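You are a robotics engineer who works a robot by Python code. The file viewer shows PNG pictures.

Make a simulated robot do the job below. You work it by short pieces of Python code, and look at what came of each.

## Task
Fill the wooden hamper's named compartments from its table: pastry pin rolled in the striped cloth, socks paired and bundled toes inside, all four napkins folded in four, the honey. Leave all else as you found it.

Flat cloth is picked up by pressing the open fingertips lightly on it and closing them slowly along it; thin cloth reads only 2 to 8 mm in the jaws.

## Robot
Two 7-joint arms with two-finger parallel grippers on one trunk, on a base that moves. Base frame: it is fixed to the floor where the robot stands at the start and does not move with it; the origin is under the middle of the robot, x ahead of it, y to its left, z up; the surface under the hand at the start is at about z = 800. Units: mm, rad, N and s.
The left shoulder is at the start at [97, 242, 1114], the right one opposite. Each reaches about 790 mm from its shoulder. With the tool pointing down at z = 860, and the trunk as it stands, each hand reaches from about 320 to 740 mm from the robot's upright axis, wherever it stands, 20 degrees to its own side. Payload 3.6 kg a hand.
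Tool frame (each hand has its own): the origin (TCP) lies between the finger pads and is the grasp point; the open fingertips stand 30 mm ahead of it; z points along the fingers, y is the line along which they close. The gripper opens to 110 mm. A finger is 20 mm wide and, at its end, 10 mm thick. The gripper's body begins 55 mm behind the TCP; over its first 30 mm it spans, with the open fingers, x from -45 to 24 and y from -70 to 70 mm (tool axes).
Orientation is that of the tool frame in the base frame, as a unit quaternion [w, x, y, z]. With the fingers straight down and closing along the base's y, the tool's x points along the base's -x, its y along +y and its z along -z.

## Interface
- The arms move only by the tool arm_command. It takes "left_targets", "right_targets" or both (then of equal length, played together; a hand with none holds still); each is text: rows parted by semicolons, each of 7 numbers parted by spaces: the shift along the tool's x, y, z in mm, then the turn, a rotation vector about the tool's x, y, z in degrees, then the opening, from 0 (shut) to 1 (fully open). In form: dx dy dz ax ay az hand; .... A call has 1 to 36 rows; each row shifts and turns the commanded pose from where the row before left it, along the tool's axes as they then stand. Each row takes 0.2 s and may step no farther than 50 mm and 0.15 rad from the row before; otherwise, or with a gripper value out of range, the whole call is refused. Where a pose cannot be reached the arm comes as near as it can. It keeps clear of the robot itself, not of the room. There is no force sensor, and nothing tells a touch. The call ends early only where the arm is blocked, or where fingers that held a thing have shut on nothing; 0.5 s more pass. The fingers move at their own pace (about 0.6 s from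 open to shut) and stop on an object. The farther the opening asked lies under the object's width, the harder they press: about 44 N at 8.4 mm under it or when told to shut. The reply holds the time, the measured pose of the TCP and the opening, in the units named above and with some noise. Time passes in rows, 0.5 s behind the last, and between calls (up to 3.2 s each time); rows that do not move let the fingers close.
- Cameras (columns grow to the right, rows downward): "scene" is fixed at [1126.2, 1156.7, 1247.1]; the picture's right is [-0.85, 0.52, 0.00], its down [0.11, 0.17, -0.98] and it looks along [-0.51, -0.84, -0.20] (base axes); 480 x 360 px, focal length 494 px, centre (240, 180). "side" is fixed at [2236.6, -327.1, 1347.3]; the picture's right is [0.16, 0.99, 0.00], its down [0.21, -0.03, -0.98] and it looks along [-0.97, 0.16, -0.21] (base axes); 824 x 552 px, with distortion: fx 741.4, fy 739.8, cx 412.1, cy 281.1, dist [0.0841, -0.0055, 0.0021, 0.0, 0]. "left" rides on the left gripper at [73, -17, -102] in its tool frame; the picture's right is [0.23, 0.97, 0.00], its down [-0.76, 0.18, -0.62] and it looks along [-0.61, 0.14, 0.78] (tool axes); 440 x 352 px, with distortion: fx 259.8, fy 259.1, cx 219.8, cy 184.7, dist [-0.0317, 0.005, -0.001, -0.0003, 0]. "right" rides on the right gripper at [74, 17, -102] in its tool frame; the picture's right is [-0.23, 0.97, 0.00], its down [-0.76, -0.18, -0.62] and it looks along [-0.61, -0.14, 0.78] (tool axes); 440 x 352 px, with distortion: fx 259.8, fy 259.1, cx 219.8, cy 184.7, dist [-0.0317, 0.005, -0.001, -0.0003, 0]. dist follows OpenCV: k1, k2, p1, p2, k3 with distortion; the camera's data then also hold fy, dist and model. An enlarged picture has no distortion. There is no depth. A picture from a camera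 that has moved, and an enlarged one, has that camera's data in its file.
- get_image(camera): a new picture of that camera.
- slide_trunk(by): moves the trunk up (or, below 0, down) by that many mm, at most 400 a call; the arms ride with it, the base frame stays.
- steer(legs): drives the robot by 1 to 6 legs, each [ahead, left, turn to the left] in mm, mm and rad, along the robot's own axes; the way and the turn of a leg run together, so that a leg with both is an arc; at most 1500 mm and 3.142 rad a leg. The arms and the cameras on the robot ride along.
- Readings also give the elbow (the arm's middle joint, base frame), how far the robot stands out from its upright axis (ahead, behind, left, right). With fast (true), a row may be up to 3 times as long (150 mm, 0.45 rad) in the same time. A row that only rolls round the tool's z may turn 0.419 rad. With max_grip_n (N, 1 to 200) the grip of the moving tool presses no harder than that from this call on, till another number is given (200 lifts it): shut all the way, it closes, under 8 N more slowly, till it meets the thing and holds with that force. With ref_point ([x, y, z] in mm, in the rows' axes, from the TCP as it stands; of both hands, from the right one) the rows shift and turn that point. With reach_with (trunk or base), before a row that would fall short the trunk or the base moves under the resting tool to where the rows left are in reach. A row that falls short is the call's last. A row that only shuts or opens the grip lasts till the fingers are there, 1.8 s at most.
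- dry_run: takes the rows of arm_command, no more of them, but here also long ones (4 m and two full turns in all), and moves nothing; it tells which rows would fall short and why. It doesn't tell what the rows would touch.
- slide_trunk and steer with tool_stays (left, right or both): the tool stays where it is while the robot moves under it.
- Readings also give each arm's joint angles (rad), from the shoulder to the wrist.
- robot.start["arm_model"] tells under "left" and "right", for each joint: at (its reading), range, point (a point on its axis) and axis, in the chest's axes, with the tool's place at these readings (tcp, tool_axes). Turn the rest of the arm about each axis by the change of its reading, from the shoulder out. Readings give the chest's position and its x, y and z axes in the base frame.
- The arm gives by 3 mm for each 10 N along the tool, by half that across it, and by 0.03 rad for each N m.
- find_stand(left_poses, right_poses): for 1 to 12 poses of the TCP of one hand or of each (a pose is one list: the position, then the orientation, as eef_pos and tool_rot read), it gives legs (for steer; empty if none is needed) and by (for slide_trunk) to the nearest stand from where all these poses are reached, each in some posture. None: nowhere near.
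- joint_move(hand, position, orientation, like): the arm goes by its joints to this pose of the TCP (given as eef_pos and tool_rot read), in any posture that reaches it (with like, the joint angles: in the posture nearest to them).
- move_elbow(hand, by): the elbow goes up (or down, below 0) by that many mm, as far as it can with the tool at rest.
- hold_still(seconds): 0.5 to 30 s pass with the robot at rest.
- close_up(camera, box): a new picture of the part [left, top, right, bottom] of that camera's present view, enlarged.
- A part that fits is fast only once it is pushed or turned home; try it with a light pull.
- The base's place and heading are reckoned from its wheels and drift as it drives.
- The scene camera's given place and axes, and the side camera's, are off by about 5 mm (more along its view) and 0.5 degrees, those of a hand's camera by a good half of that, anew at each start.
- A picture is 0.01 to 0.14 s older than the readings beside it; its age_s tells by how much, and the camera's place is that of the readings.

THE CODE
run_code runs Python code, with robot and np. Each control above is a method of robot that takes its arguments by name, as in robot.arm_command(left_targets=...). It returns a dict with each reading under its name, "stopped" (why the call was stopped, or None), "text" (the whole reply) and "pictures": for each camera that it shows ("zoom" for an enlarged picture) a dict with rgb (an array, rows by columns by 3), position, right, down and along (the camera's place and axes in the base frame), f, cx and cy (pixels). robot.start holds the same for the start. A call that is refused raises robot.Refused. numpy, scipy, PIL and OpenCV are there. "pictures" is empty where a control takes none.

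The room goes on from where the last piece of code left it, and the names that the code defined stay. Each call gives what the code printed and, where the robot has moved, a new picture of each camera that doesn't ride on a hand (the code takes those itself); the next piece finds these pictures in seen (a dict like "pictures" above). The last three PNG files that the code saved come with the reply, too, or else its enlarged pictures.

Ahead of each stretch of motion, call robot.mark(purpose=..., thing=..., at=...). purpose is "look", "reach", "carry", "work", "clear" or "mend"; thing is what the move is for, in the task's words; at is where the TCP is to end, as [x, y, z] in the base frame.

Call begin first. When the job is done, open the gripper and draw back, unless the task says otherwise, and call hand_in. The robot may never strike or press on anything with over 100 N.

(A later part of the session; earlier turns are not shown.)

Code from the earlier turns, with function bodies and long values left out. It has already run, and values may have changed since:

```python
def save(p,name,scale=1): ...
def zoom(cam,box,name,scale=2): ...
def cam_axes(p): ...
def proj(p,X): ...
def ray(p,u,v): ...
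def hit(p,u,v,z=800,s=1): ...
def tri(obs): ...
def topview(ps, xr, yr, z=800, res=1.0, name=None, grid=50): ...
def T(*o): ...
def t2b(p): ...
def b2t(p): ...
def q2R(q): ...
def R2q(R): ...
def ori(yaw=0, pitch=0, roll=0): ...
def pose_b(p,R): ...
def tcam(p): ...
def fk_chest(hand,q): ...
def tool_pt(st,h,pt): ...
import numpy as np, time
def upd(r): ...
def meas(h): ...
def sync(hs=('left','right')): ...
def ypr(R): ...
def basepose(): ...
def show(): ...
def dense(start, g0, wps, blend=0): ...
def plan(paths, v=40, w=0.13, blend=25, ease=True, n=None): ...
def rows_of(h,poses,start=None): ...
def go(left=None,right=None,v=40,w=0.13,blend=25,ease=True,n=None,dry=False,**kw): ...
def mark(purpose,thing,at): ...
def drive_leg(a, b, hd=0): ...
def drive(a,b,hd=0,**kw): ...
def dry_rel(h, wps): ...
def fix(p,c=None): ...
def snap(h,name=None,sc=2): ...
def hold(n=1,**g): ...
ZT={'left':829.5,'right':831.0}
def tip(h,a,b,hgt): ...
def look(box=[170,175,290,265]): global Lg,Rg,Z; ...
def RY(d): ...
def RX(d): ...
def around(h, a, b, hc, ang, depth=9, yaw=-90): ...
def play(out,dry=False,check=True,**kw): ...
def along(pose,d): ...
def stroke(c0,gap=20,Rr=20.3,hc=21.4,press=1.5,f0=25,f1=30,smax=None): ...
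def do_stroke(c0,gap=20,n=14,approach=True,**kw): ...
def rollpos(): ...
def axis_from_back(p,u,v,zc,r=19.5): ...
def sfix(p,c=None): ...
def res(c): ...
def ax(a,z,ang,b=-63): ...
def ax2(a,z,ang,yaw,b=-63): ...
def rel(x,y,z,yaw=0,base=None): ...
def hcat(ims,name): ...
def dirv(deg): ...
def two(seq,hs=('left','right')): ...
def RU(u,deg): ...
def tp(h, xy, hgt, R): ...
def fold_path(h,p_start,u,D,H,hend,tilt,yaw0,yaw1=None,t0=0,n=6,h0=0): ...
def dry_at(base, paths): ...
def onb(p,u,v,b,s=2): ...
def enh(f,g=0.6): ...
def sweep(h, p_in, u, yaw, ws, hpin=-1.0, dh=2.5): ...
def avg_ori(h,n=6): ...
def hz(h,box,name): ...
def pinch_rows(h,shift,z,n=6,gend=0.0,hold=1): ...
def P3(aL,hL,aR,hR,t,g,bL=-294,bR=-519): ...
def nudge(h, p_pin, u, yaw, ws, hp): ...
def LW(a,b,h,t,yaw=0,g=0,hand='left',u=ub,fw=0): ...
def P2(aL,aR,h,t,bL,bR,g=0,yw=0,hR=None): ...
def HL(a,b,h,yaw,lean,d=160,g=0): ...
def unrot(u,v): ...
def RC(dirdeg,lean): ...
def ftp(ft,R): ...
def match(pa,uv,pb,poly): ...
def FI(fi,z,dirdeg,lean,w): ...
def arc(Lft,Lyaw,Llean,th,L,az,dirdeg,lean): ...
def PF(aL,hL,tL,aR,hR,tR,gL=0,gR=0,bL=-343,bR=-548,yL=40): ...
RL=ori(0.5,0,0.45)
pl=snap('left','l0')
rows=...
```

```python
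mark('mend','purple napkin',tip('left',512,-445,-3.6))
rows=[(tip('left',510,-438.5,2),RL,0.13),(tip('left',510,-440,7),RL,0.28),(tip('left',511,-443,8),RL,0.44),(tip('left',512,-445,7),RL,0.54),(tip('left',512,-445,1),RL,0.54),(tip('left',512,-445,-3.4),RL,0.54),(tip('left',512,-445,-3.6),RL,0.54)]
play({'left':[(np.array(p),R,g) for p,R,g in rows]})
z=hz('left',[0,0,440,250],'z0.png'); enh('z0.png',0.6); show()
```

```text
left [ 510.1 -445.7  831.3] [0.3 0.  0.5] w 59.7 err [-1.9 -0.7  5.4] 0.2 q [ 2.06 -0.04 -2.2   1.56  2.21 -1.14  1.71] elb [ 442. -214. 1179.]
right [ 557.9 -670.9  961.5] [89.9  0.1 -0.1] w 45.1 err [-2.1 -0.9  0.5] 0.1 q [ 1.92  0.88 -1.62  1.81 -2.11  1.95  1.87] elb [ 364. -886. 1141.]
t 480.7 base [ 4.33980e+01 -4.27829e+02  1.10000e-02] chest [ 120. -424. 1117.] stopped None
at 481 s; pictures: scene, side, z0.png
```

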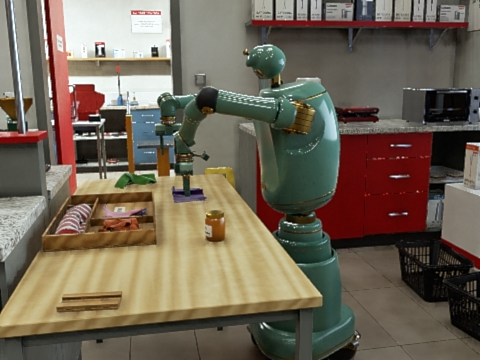

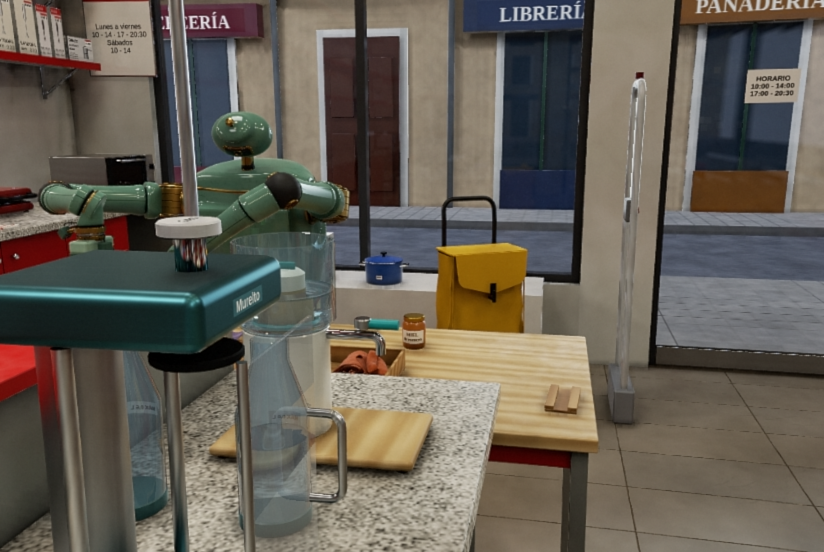

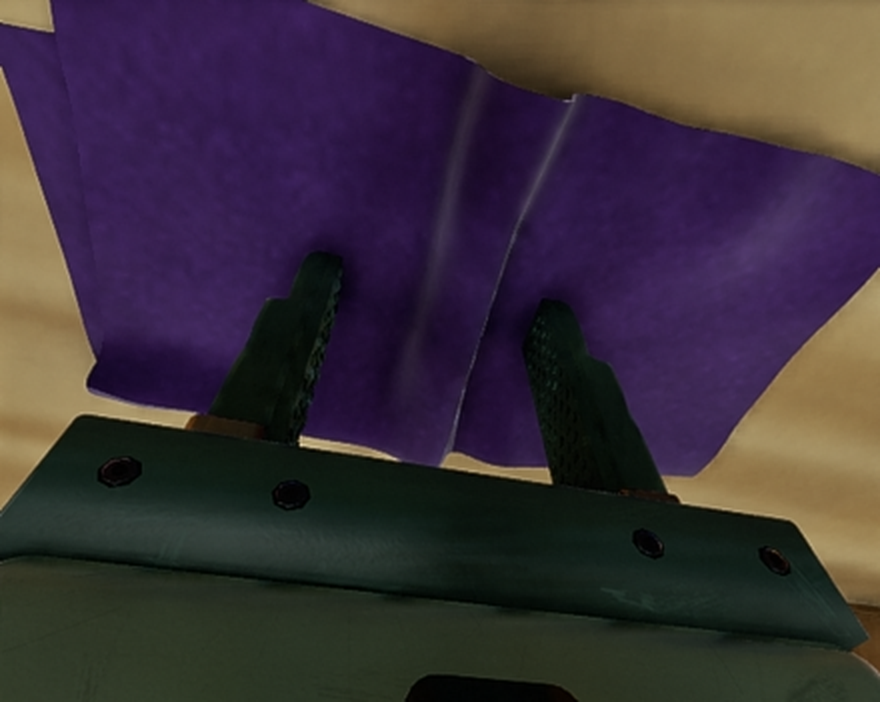

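```python
play({'left':pinch_rows('left',(0,0),ZT['left']-3.6,n=11)}); show()
z=hz('left',[0,0,440,250],'z1.png'); enh('z1.png',0.6)
ps=sfix(tcam(zoom('scene',[168,180,210,206],'s0.png',2)))
```

```text
left [ 510.7 -445.4  831.5] [0.3 0.2 0.6] w 6.5 err [-1.3 -0.4  5.7] 0.4 q [ 2.06 -0.04 -2.2   1.57  2.21 -1.14  1.72] elb [ 441. -215. 1179.]
right [ 558.1 -670.6  961.4] [89.9  0.1 -0.1] w 45.1 err [-1.9 -0.6  0.4] 0.1 q [ 1.92  0.88 -1.62  1.81 -2.11  1.95  1.87] elb [ 364. -886. 1140.]
t 490.1 base [ 4.34320e+01 -4.27923e+02  1.10000e-02] chest [ 120. -424. 1117.] stopped None
at 490 s; pictures: scene, side, z1.png, s0.png
```

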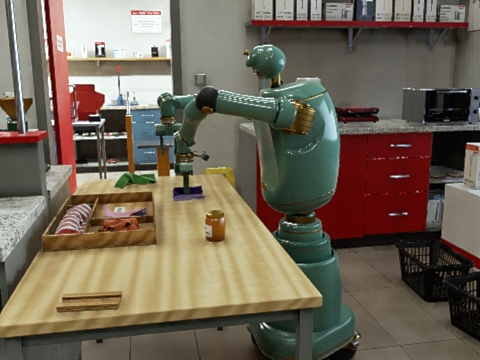

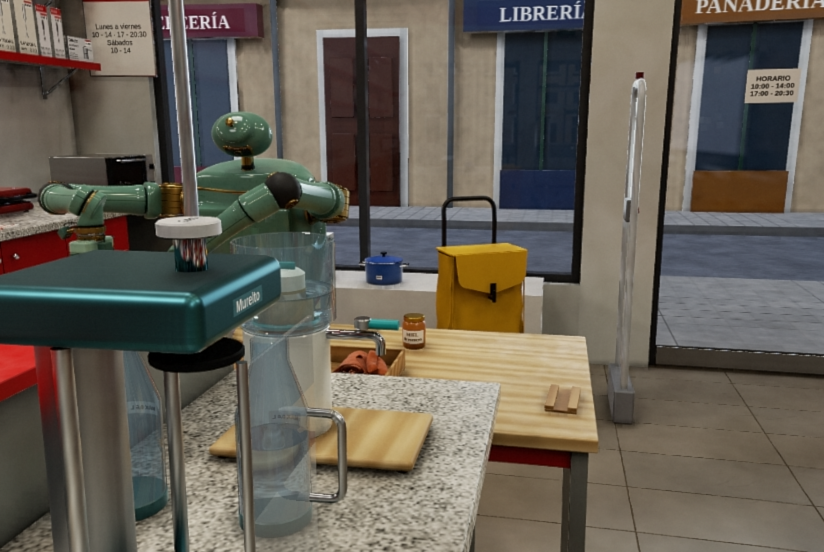

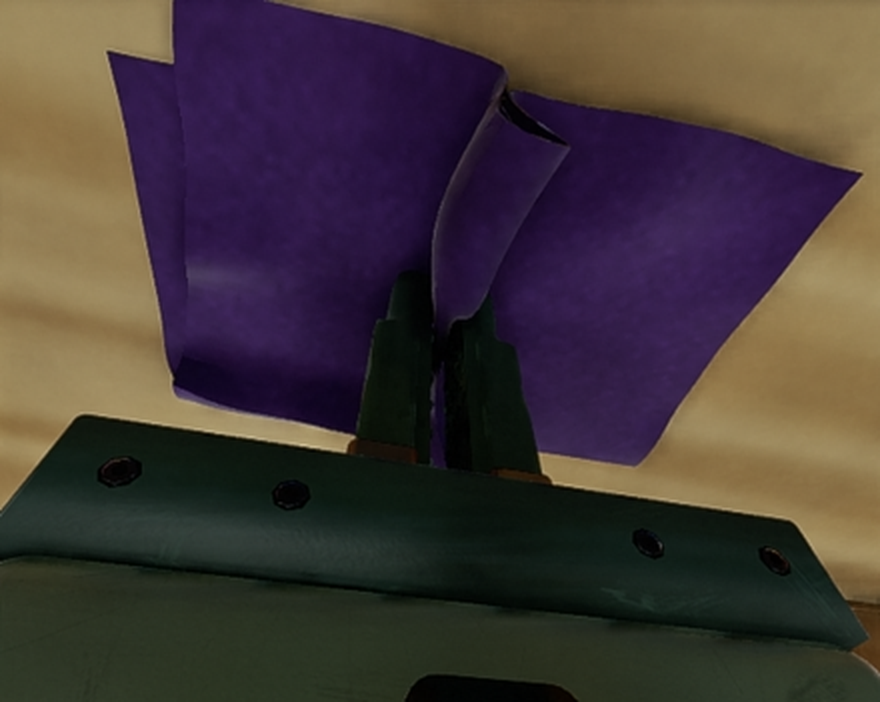

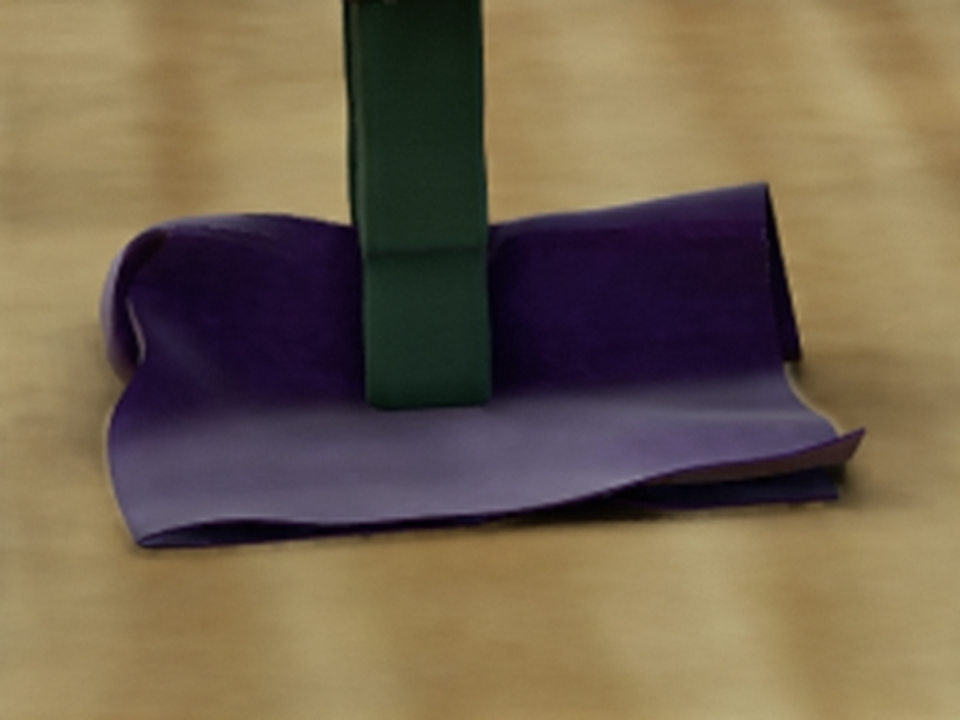

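```python
mark('carry','purple napkin',[735,-245,850])
go(left=[LW(512,-444,62,0)],v=16); show()
z=hz('left',[0,0,440,300],'z1.png'); enh('z1.png',0.6)
ps=sfix(tcam(zoom('scene',[160,165,220,210],'s0.png',2)))
z2=hz('right',[200,120,400,260],'z2.png'); enh('z2.png',0.6)
```

```text
left [ 510.1 -444.2  890.6] [-0.2 -0.2  0.2] w 2.7 err [-1.9 -0.2 -0.9] 0.3 q [ 2.17  0.01 -2.12  1.62  2.33 -1.24  1.71] elb [ 433. -200. 1215.]
right [ 558.6 -670.9  960.9] [89.9  0.2  0. ] w 45.1 err [-1.4 -0.9 -0.1] 0.2 q [ 1.92  0.88 -1.62  1.81 -2.11  1.95  1.87] elb [ 364. -886. 1141.]
t 491.7 base [ 4.34320e+01 -4.27923e+02  1.10000e-02] chest [ 121. -424. 1117.] stopped None
at 492 s; pictures: scene, side, z1.png, s0.png, z2.png
```

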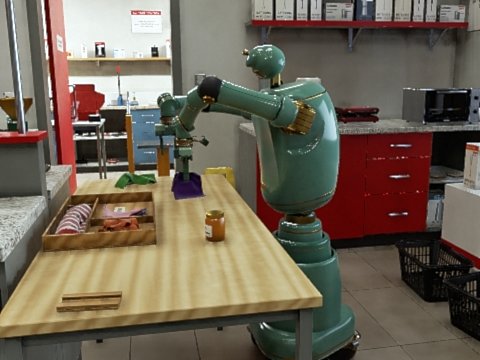

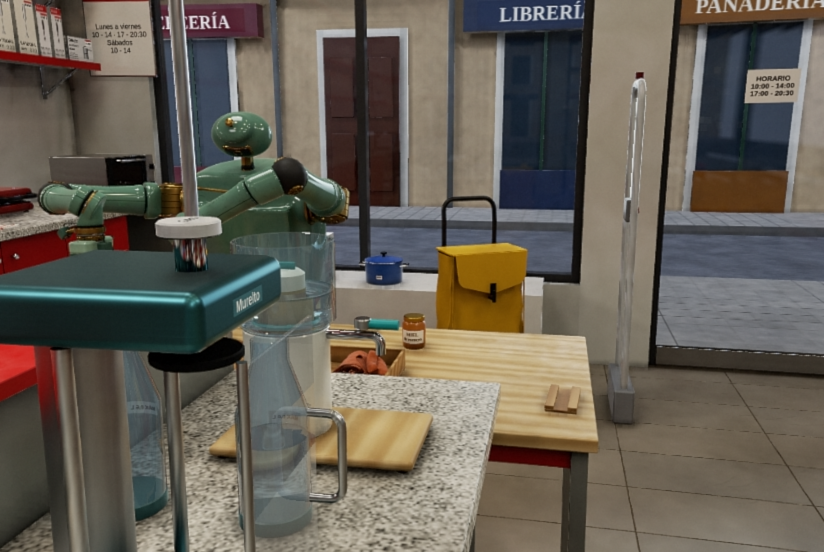

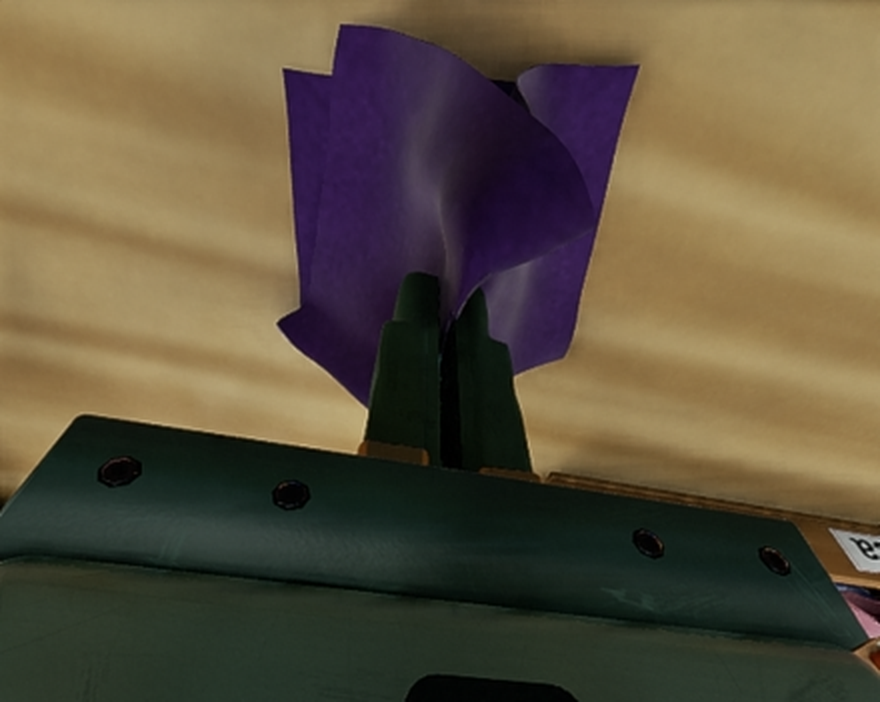

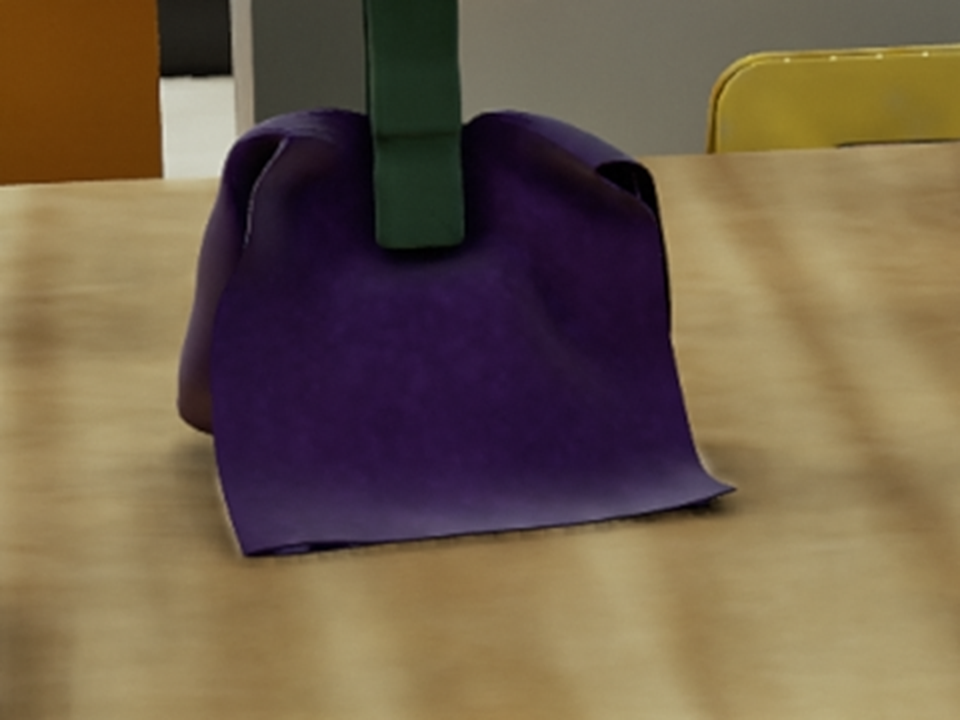

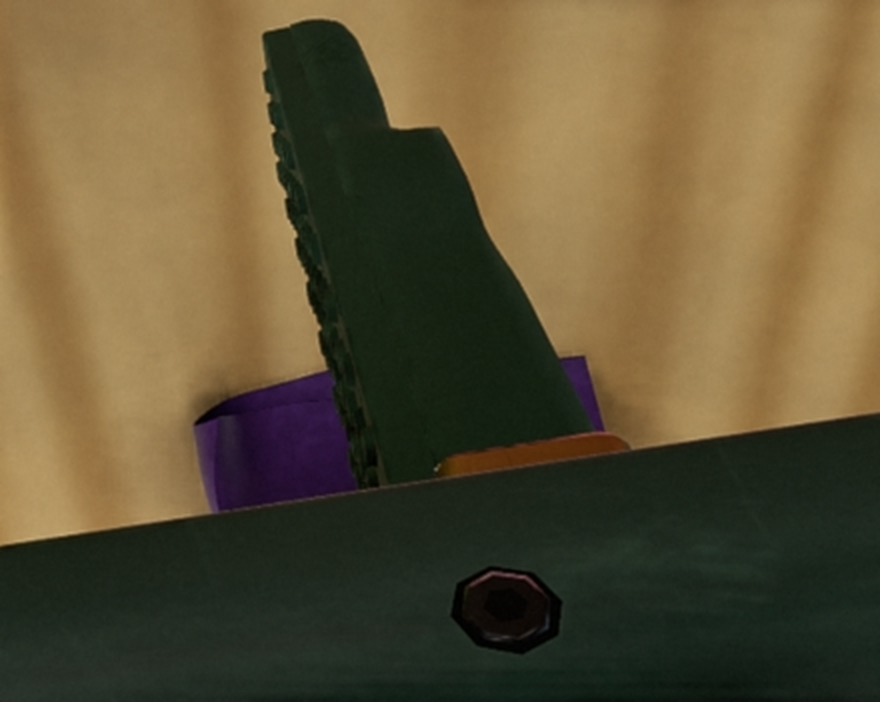

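```python
path=[LW(530,-444,122,0),LW(640,-435,130,0,fw=-6),LW(740,-400,118,2,fw=-14),LW(744,-330,98,8,fw=-13),LW(745,-285,64,15,fw=-12),LW(745,-252,32,20,fw=-12),LW(745,-240,16,22,fw=-12)]
print(go(left=path,v=26,w=0.11,blend=18,dry=True))
topview([pl],(600,960),(-400,0),815,0.5,'t0.png')
```

```text
20 rows: every row is in reach
True
at 492 s; pictures: scene, side, t0.png
```

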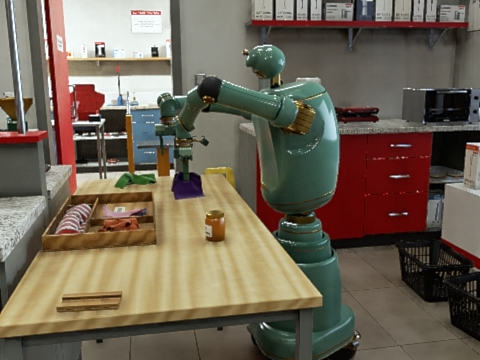

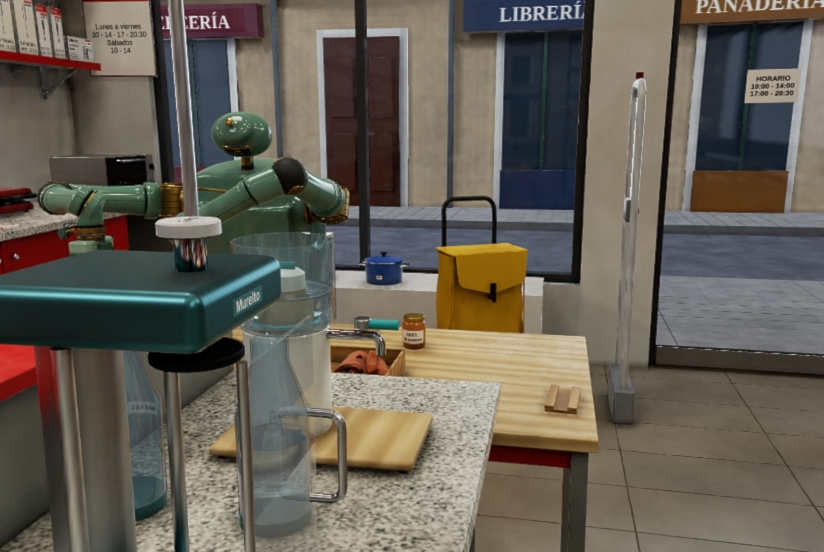

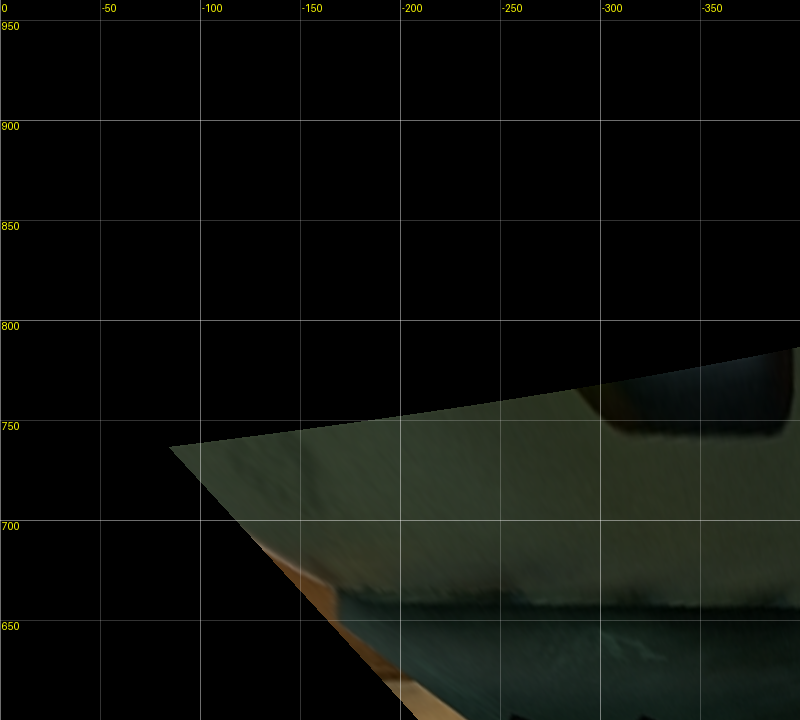

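```python
go(left=path[:2]+[LW(738,-405,122,2,fw=-13)],v=26,w=0.11,blend=25); show()
pl=snap('left','l0')
ps=sfix(tcam(zoom('scene',[100,150,190,218],'s0.png',2)))
topview([pl],(600,900),(-460,-100),830,0.5,'t0.png')
```

```text
left [ 729.3 -405.1  949.3] [-0.1 12.7 -1.7] w 2.7 err [-1.9 -1.1 -1.4] 0.4 q [ 1.94 -0.13 -1.95  0.58  2.32 -1.53  1.12] elb [ 442. -246. 1149.]
right [ 558.8 -670.9  960.7] [89.9  0.1 -0.1] w 45.1 err [-1.2 -0.9 -0.3] 0.1 q [ 1.92  0.88 -1.62  1.81 -2.11  1.94  1.87] elb [ 364. -886. 1141.]
t 494.6 base [ 4.34320e+01 -4.27923e+02  1.10000e-02] chest [ 121. -424. 1118.] stopped None
at 495 s; pictures: scene, side, l0.png, s0.png, t0.png
```

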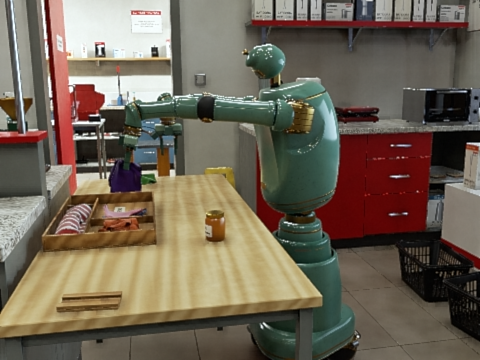

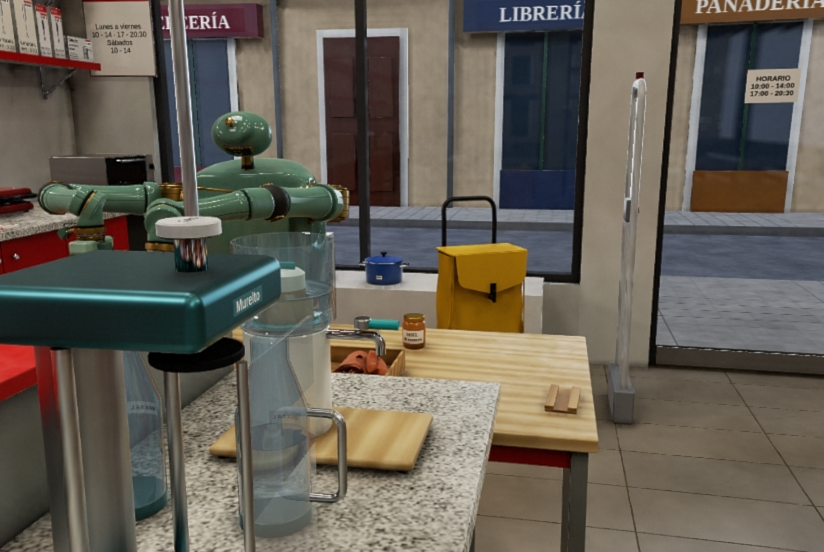

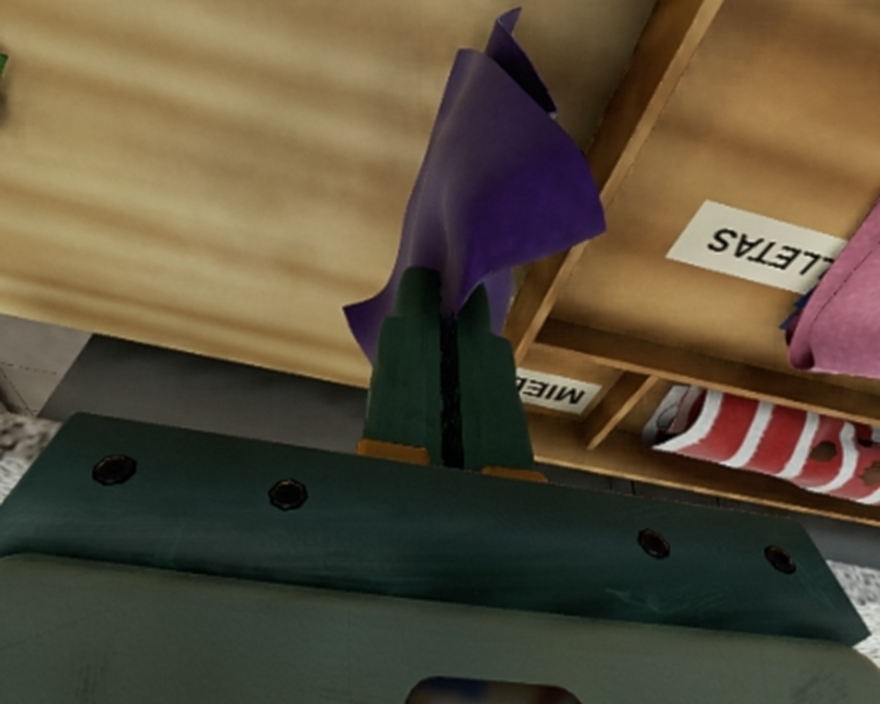

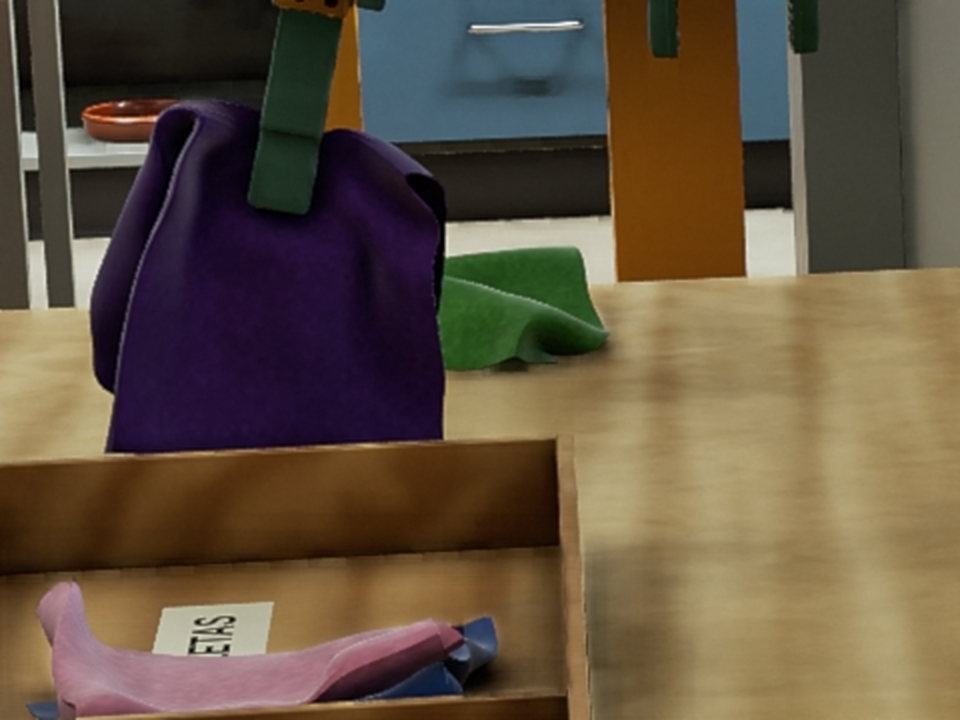

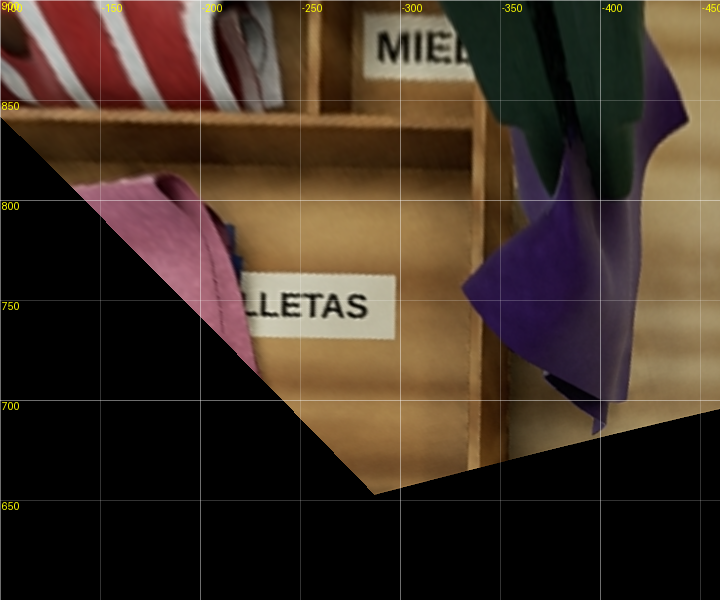

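```python
path=[LW(742,-335,102,8,fw=-12),LW(743,-282,68,15,fw=-11),LW(743,-248,36,20,fw=-11),LW(743,-235,19,22,fw=-11)]
mark('carry','purple napkin',path[-1][0])
go(left=path,v=20,w=0.11,blend=15); show()
pl=snap('left','l0')
ps=sfix(tcam(zoom('scene',[100,185,165,234],'s0.png',2)))
topview([pl],(620,880),(-400,-100),815,0.5,'t0.png')
```

```text
left [ 736.4 -224.2  845.8] [ -0.   10.7 -22. ] w 2.7 err [-1.3 -0.4 -0. ] 0.3 q [ 1.71  0.42 -1.8   0.81  2.38 -1.23  0.55] elb [ 431.  -78. 1084.]
right [ 558.8 -670.7  960.7] [89.9  0.2  0. ] w 45.1 err [-1.2 -0.7 -0.3] 0.2 q [ 1.92  0.88 -1.62  1.81 -2.11  1.95  1.87] elb [ 364. -886. 1141.]
t 497.7 base [ 4.34320e+01 -4.27923e+02  1.10000e-02] chest [ 121. -424. 1117.] stopped None
at 498 s; pictures: scene, side, l0.png, s0.png, t0.png
```

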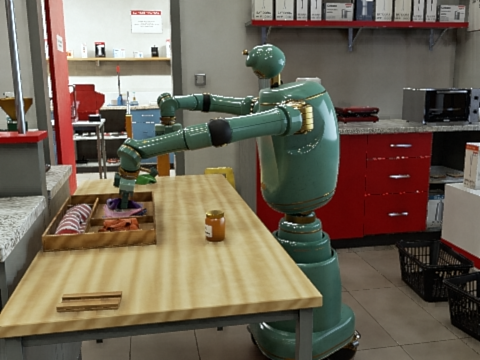

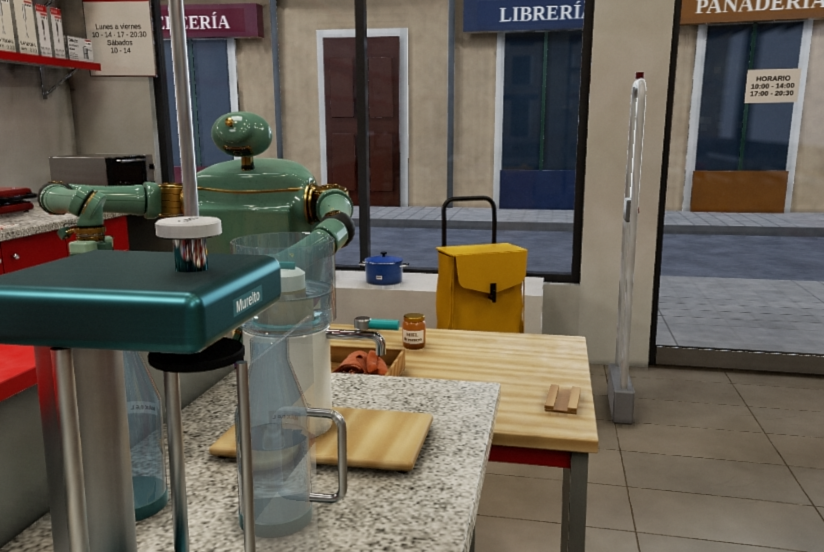

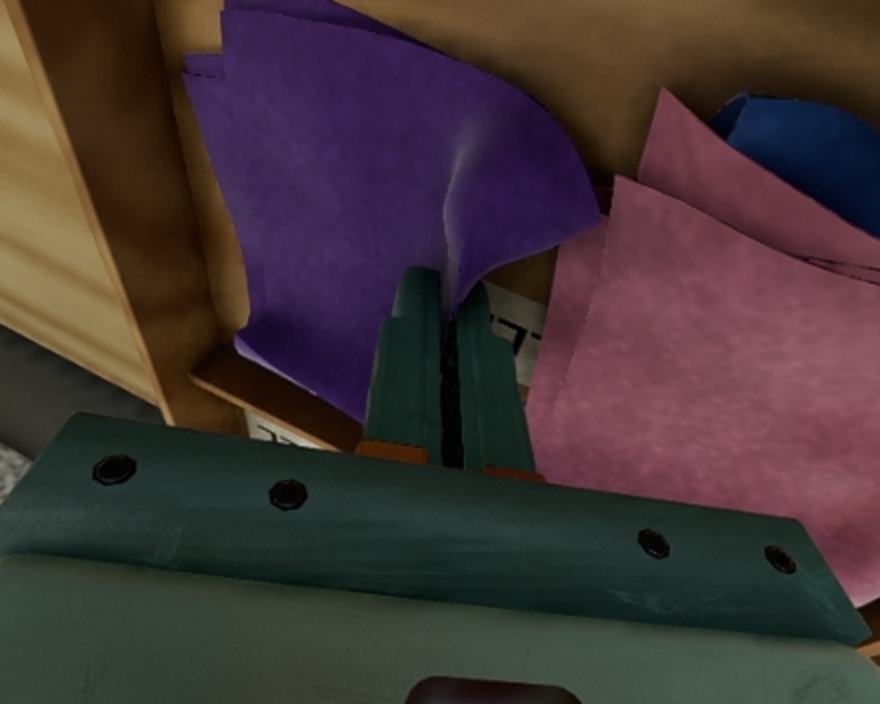

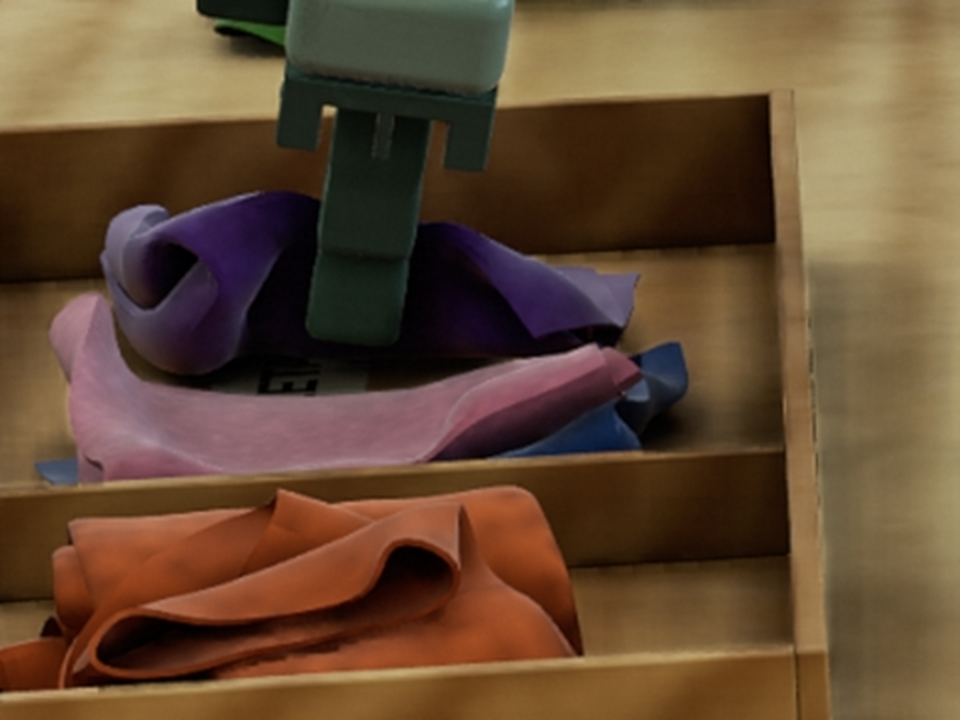

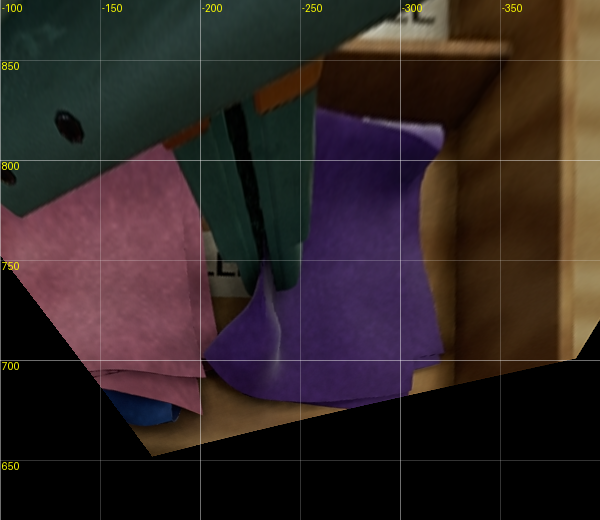

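```python
path=[LW(743,-230,25,25,fw=-11,g=0.12),LW(742,-218,39,27,fw=-11,g=0.22),LW(738,-203,62,25,fw=-11,g=0.3),LW(715,-235,135,8,fw=-10,g=0.36)]
mark('clear','purple napkin',path[-1][0])
go(left=path[:3],v=11,w=0.11,blend=6)
go(left=[LW(690,-260,140,5,fw=-8,g=0.4)],v=30,w=0.11); show()
pl=snap('left','l0')
ps=sfix(tcam(zoom('scene',[100,185,165,234],'s0.png',2)))
topview([pl],(620,880),(-400,-40),815,0.5,'t0.png')
```

```text
left [ 684.6 -258.3  968.5] [-0.2  7.9 -4.8] w 44.8 err [-1.2 -0.9 -0.6] 0.3 q [ 2.1   0.41 -1.99  1.22  2.34 -1.48  1.13] elb [ 422.  -78. 1192.]
right [ 558.9 -670.7  960.5] [89.9  0.2  0. ] w 45.1 err [-1.1 -0.7 -0.5] 0.2 q [ 1.92  0.88 -1.62  1.81 -2.11  1.95  1.87] elb [ 364. -886. 1141.]
t 501.5 base [ 4.34320e+01 -4.27923e+02  1.10000e-02] chest [ 121. -424. 1117.] stopped None
at 501 s; pictures: scene, side, l0.png, s0.png, t0.png
```

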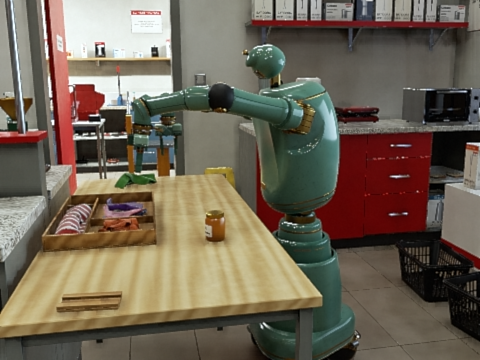

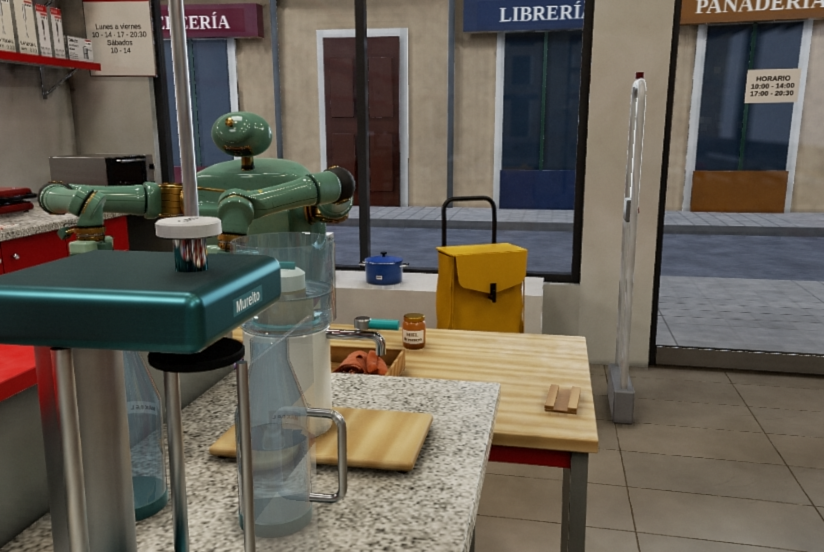

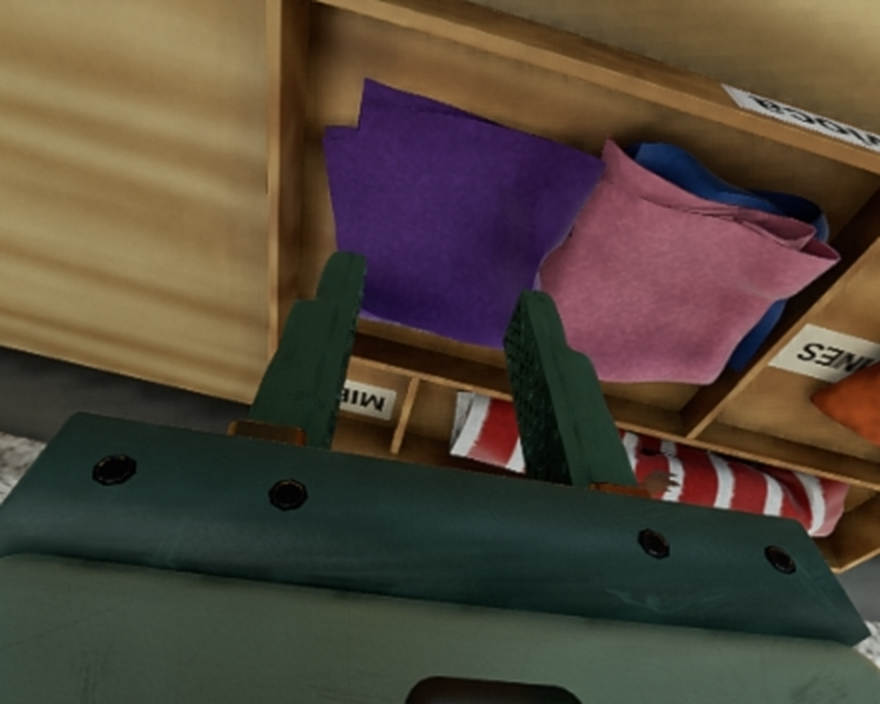

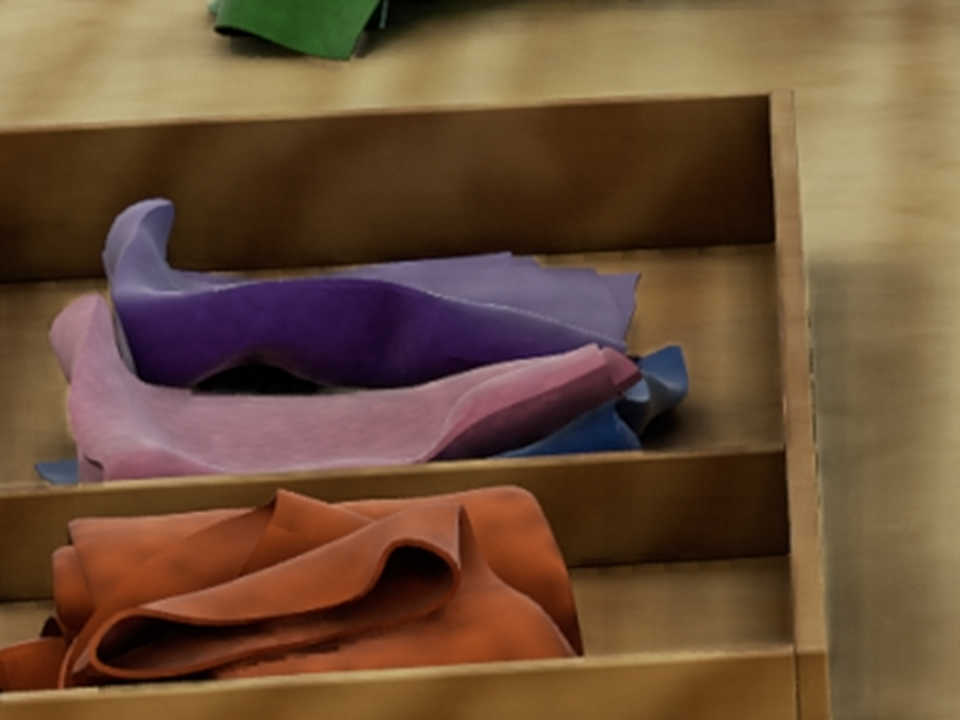

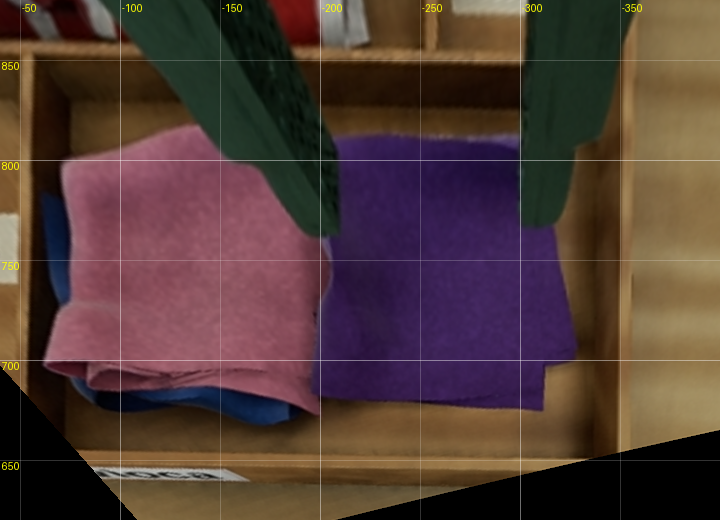

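```python
gs=sfix(tcam(zoom('scene',[108,160,164,202],'s0.png',2))); enh('s0.png',0.7)
gr=hz('right',[0,0,220,176],'z1.png'); enh('z1.png',0.7)
pr=snap('right'); pl=snap('left')
hcat([topview([pr],(560,860),(-840,-540),815,0.5),topview([pl],(560,860),(-840,-540),815,0.5)],'t0.png')
```

```text
at 501 s; pictures: s0.png, z1.png, t0.png
```

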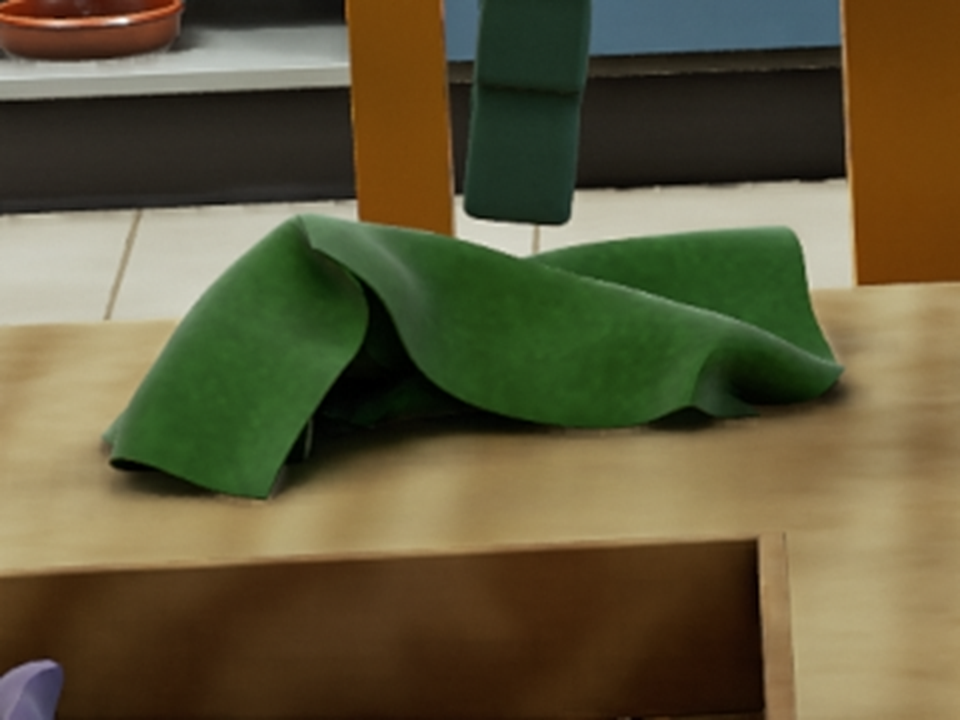

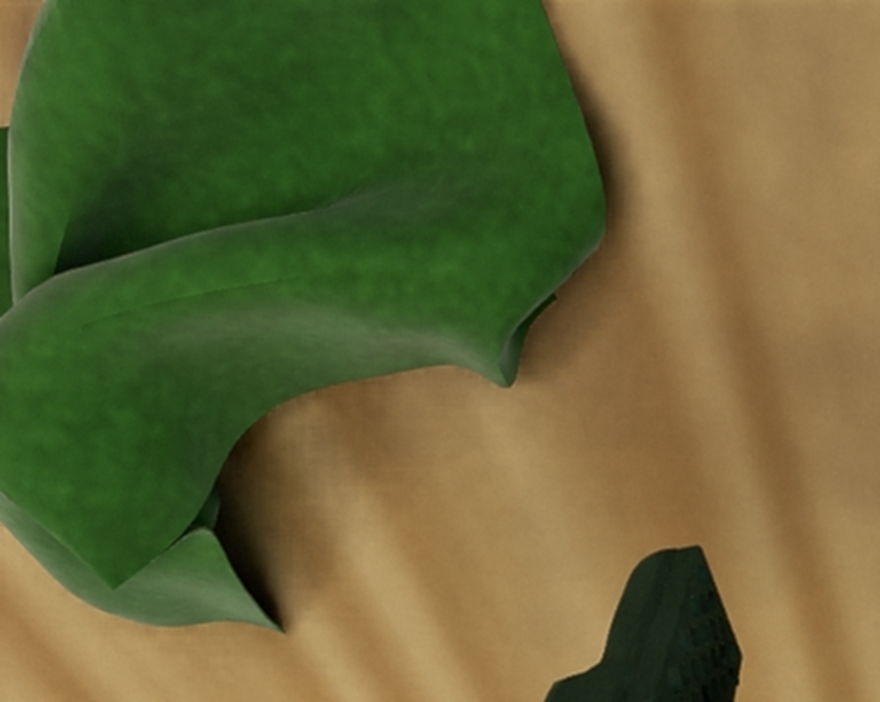

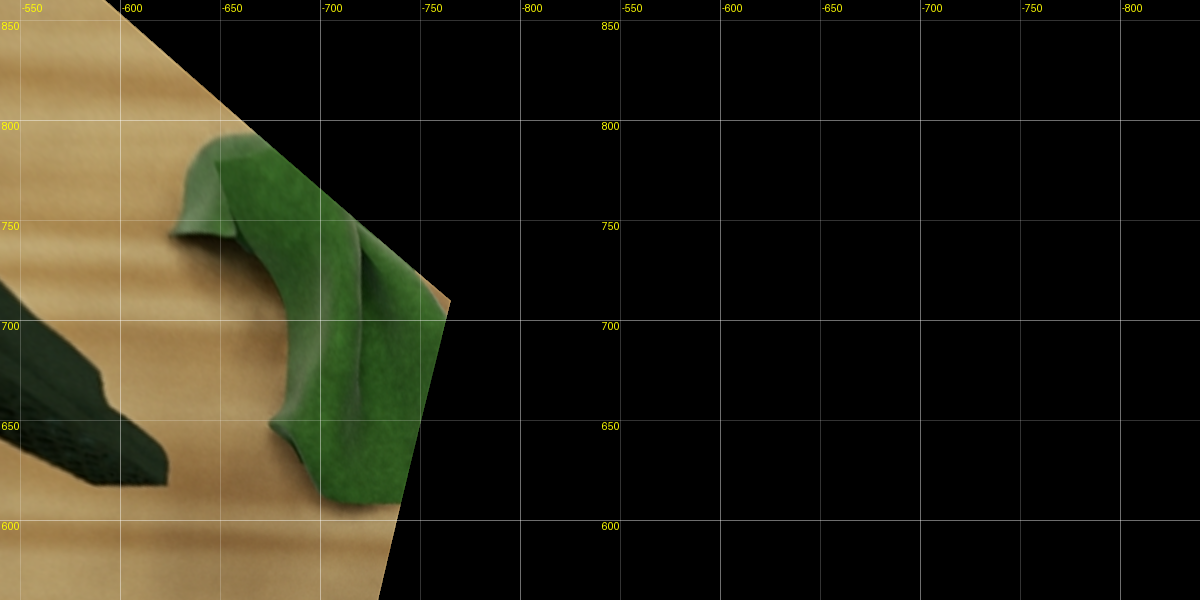

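```python
for nm,a,b in [('A',(117,588),(312,247)),('B',(285,632),(268,497)),('C',(555,297),(760,415)),('curl',(508,386),(703,385)),('Bk',(210,530),(366,310)),('near',(603,235),(843,370))]:
    print(nm,T((gr,a[0]/2,a[1]/2),(gs,b[0]/2,b[1]/2)))
def match2(pa,uv,pb,poly):
    best=None; poly=np.array(poly,float)
    for i in range(len(poly)-1):
        for f in np.linspace(0,1,21):
            q=poly[i]*(1-f)+poly[i+1]*f
            X,e=T((pa,uv[0]/2,uv[1]/2),(pb,q[0]/2,q[1]/2)); s=np.abs(np.array(e)).sum()
            if best is None or s<best[0]: best=(round(s,1),X,q)
    return best
es=[(312,247),(345,265),(375,290),(395,325),(420,370),(460,402),(520,422),(580,428),(650,420),(692,405),(697,380)]
for uv in [(160,555),(195,520),(218,480),(240,437),(280,403),(350,380),(440,365),(490,378)]: print(uv,match2(gr,uv,gs,es))
gs2=sfix(tcam(zoom('scene',[116,170,140,190],'s1.png',2))); enh('s1.png',0.45)
gs3=sfix(tcam(zoom('scene',[140,170,162,188],'s2.png',2))); enh('s2.png',0.5)
gr2=hz('right',[0,100,90,172],'z2.png'); enh('z2.png',0.6)
```

```text
A (array([ 747.4, -660.4,  852.7]), [array([-10.4,   3.9]), array([7., 6.])])
B (array([ 759.6, -615.4,  799.2]), [array([-6.6,  2.6]), array([6.7, 4.8])])
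C (array([ 637.7, -687.8,  800.8]), [array([-7.7,  1.9]), array([7.2, 2.3])])
curl (array([ 652.7, -673.4,  812.3]), [array([-6.2,  1.7]), array([5.7, 2.3])])
Bk (array([ 733.5, -662.6,  834.8]), [array([-13.3,   4.6]), array([10.1,  7.3])])
near (array([ 617. , -699.5,  809.9]), [array([-5.5,  1.3]), array([4.9, 1.4])])
(160, 555) (np.float64(0.4), array([ 735.2, -662.7,  842.4]), array([378.  , 295.25]))
(195, 520) (np.float64(0.5), array([ 730.3, -665.4,  831.6]), array([400., 334.]))
(218, 480) (np.float64(0.8), array([ 726.1, -670.4,  821.3]), array([420., 370.]))
(240, 437) (np.float64(0.6), array([ 719.5, -677.1,  813.8]), array([448. , 392.4]))
(280, 403) (np.float64(0.3), array([ 709.3, -681. ,  807.3]), array([490., 412.]))
(350, 380) (np.float64(0.5), array([ 691.5, -681.3,  802.8]), array([562. , 426.2]))
(440, 365) (np.float64(0.4), array([ 667. , -679.9,  804.3]), array([658.4, 417. ]))
(490, 378) (np.float64(9.1), array([ 656.9, -675. ,  807.4]), array([692., 405.]))
at 501 s; pictures: s1.png, s2.png, z2.png
```

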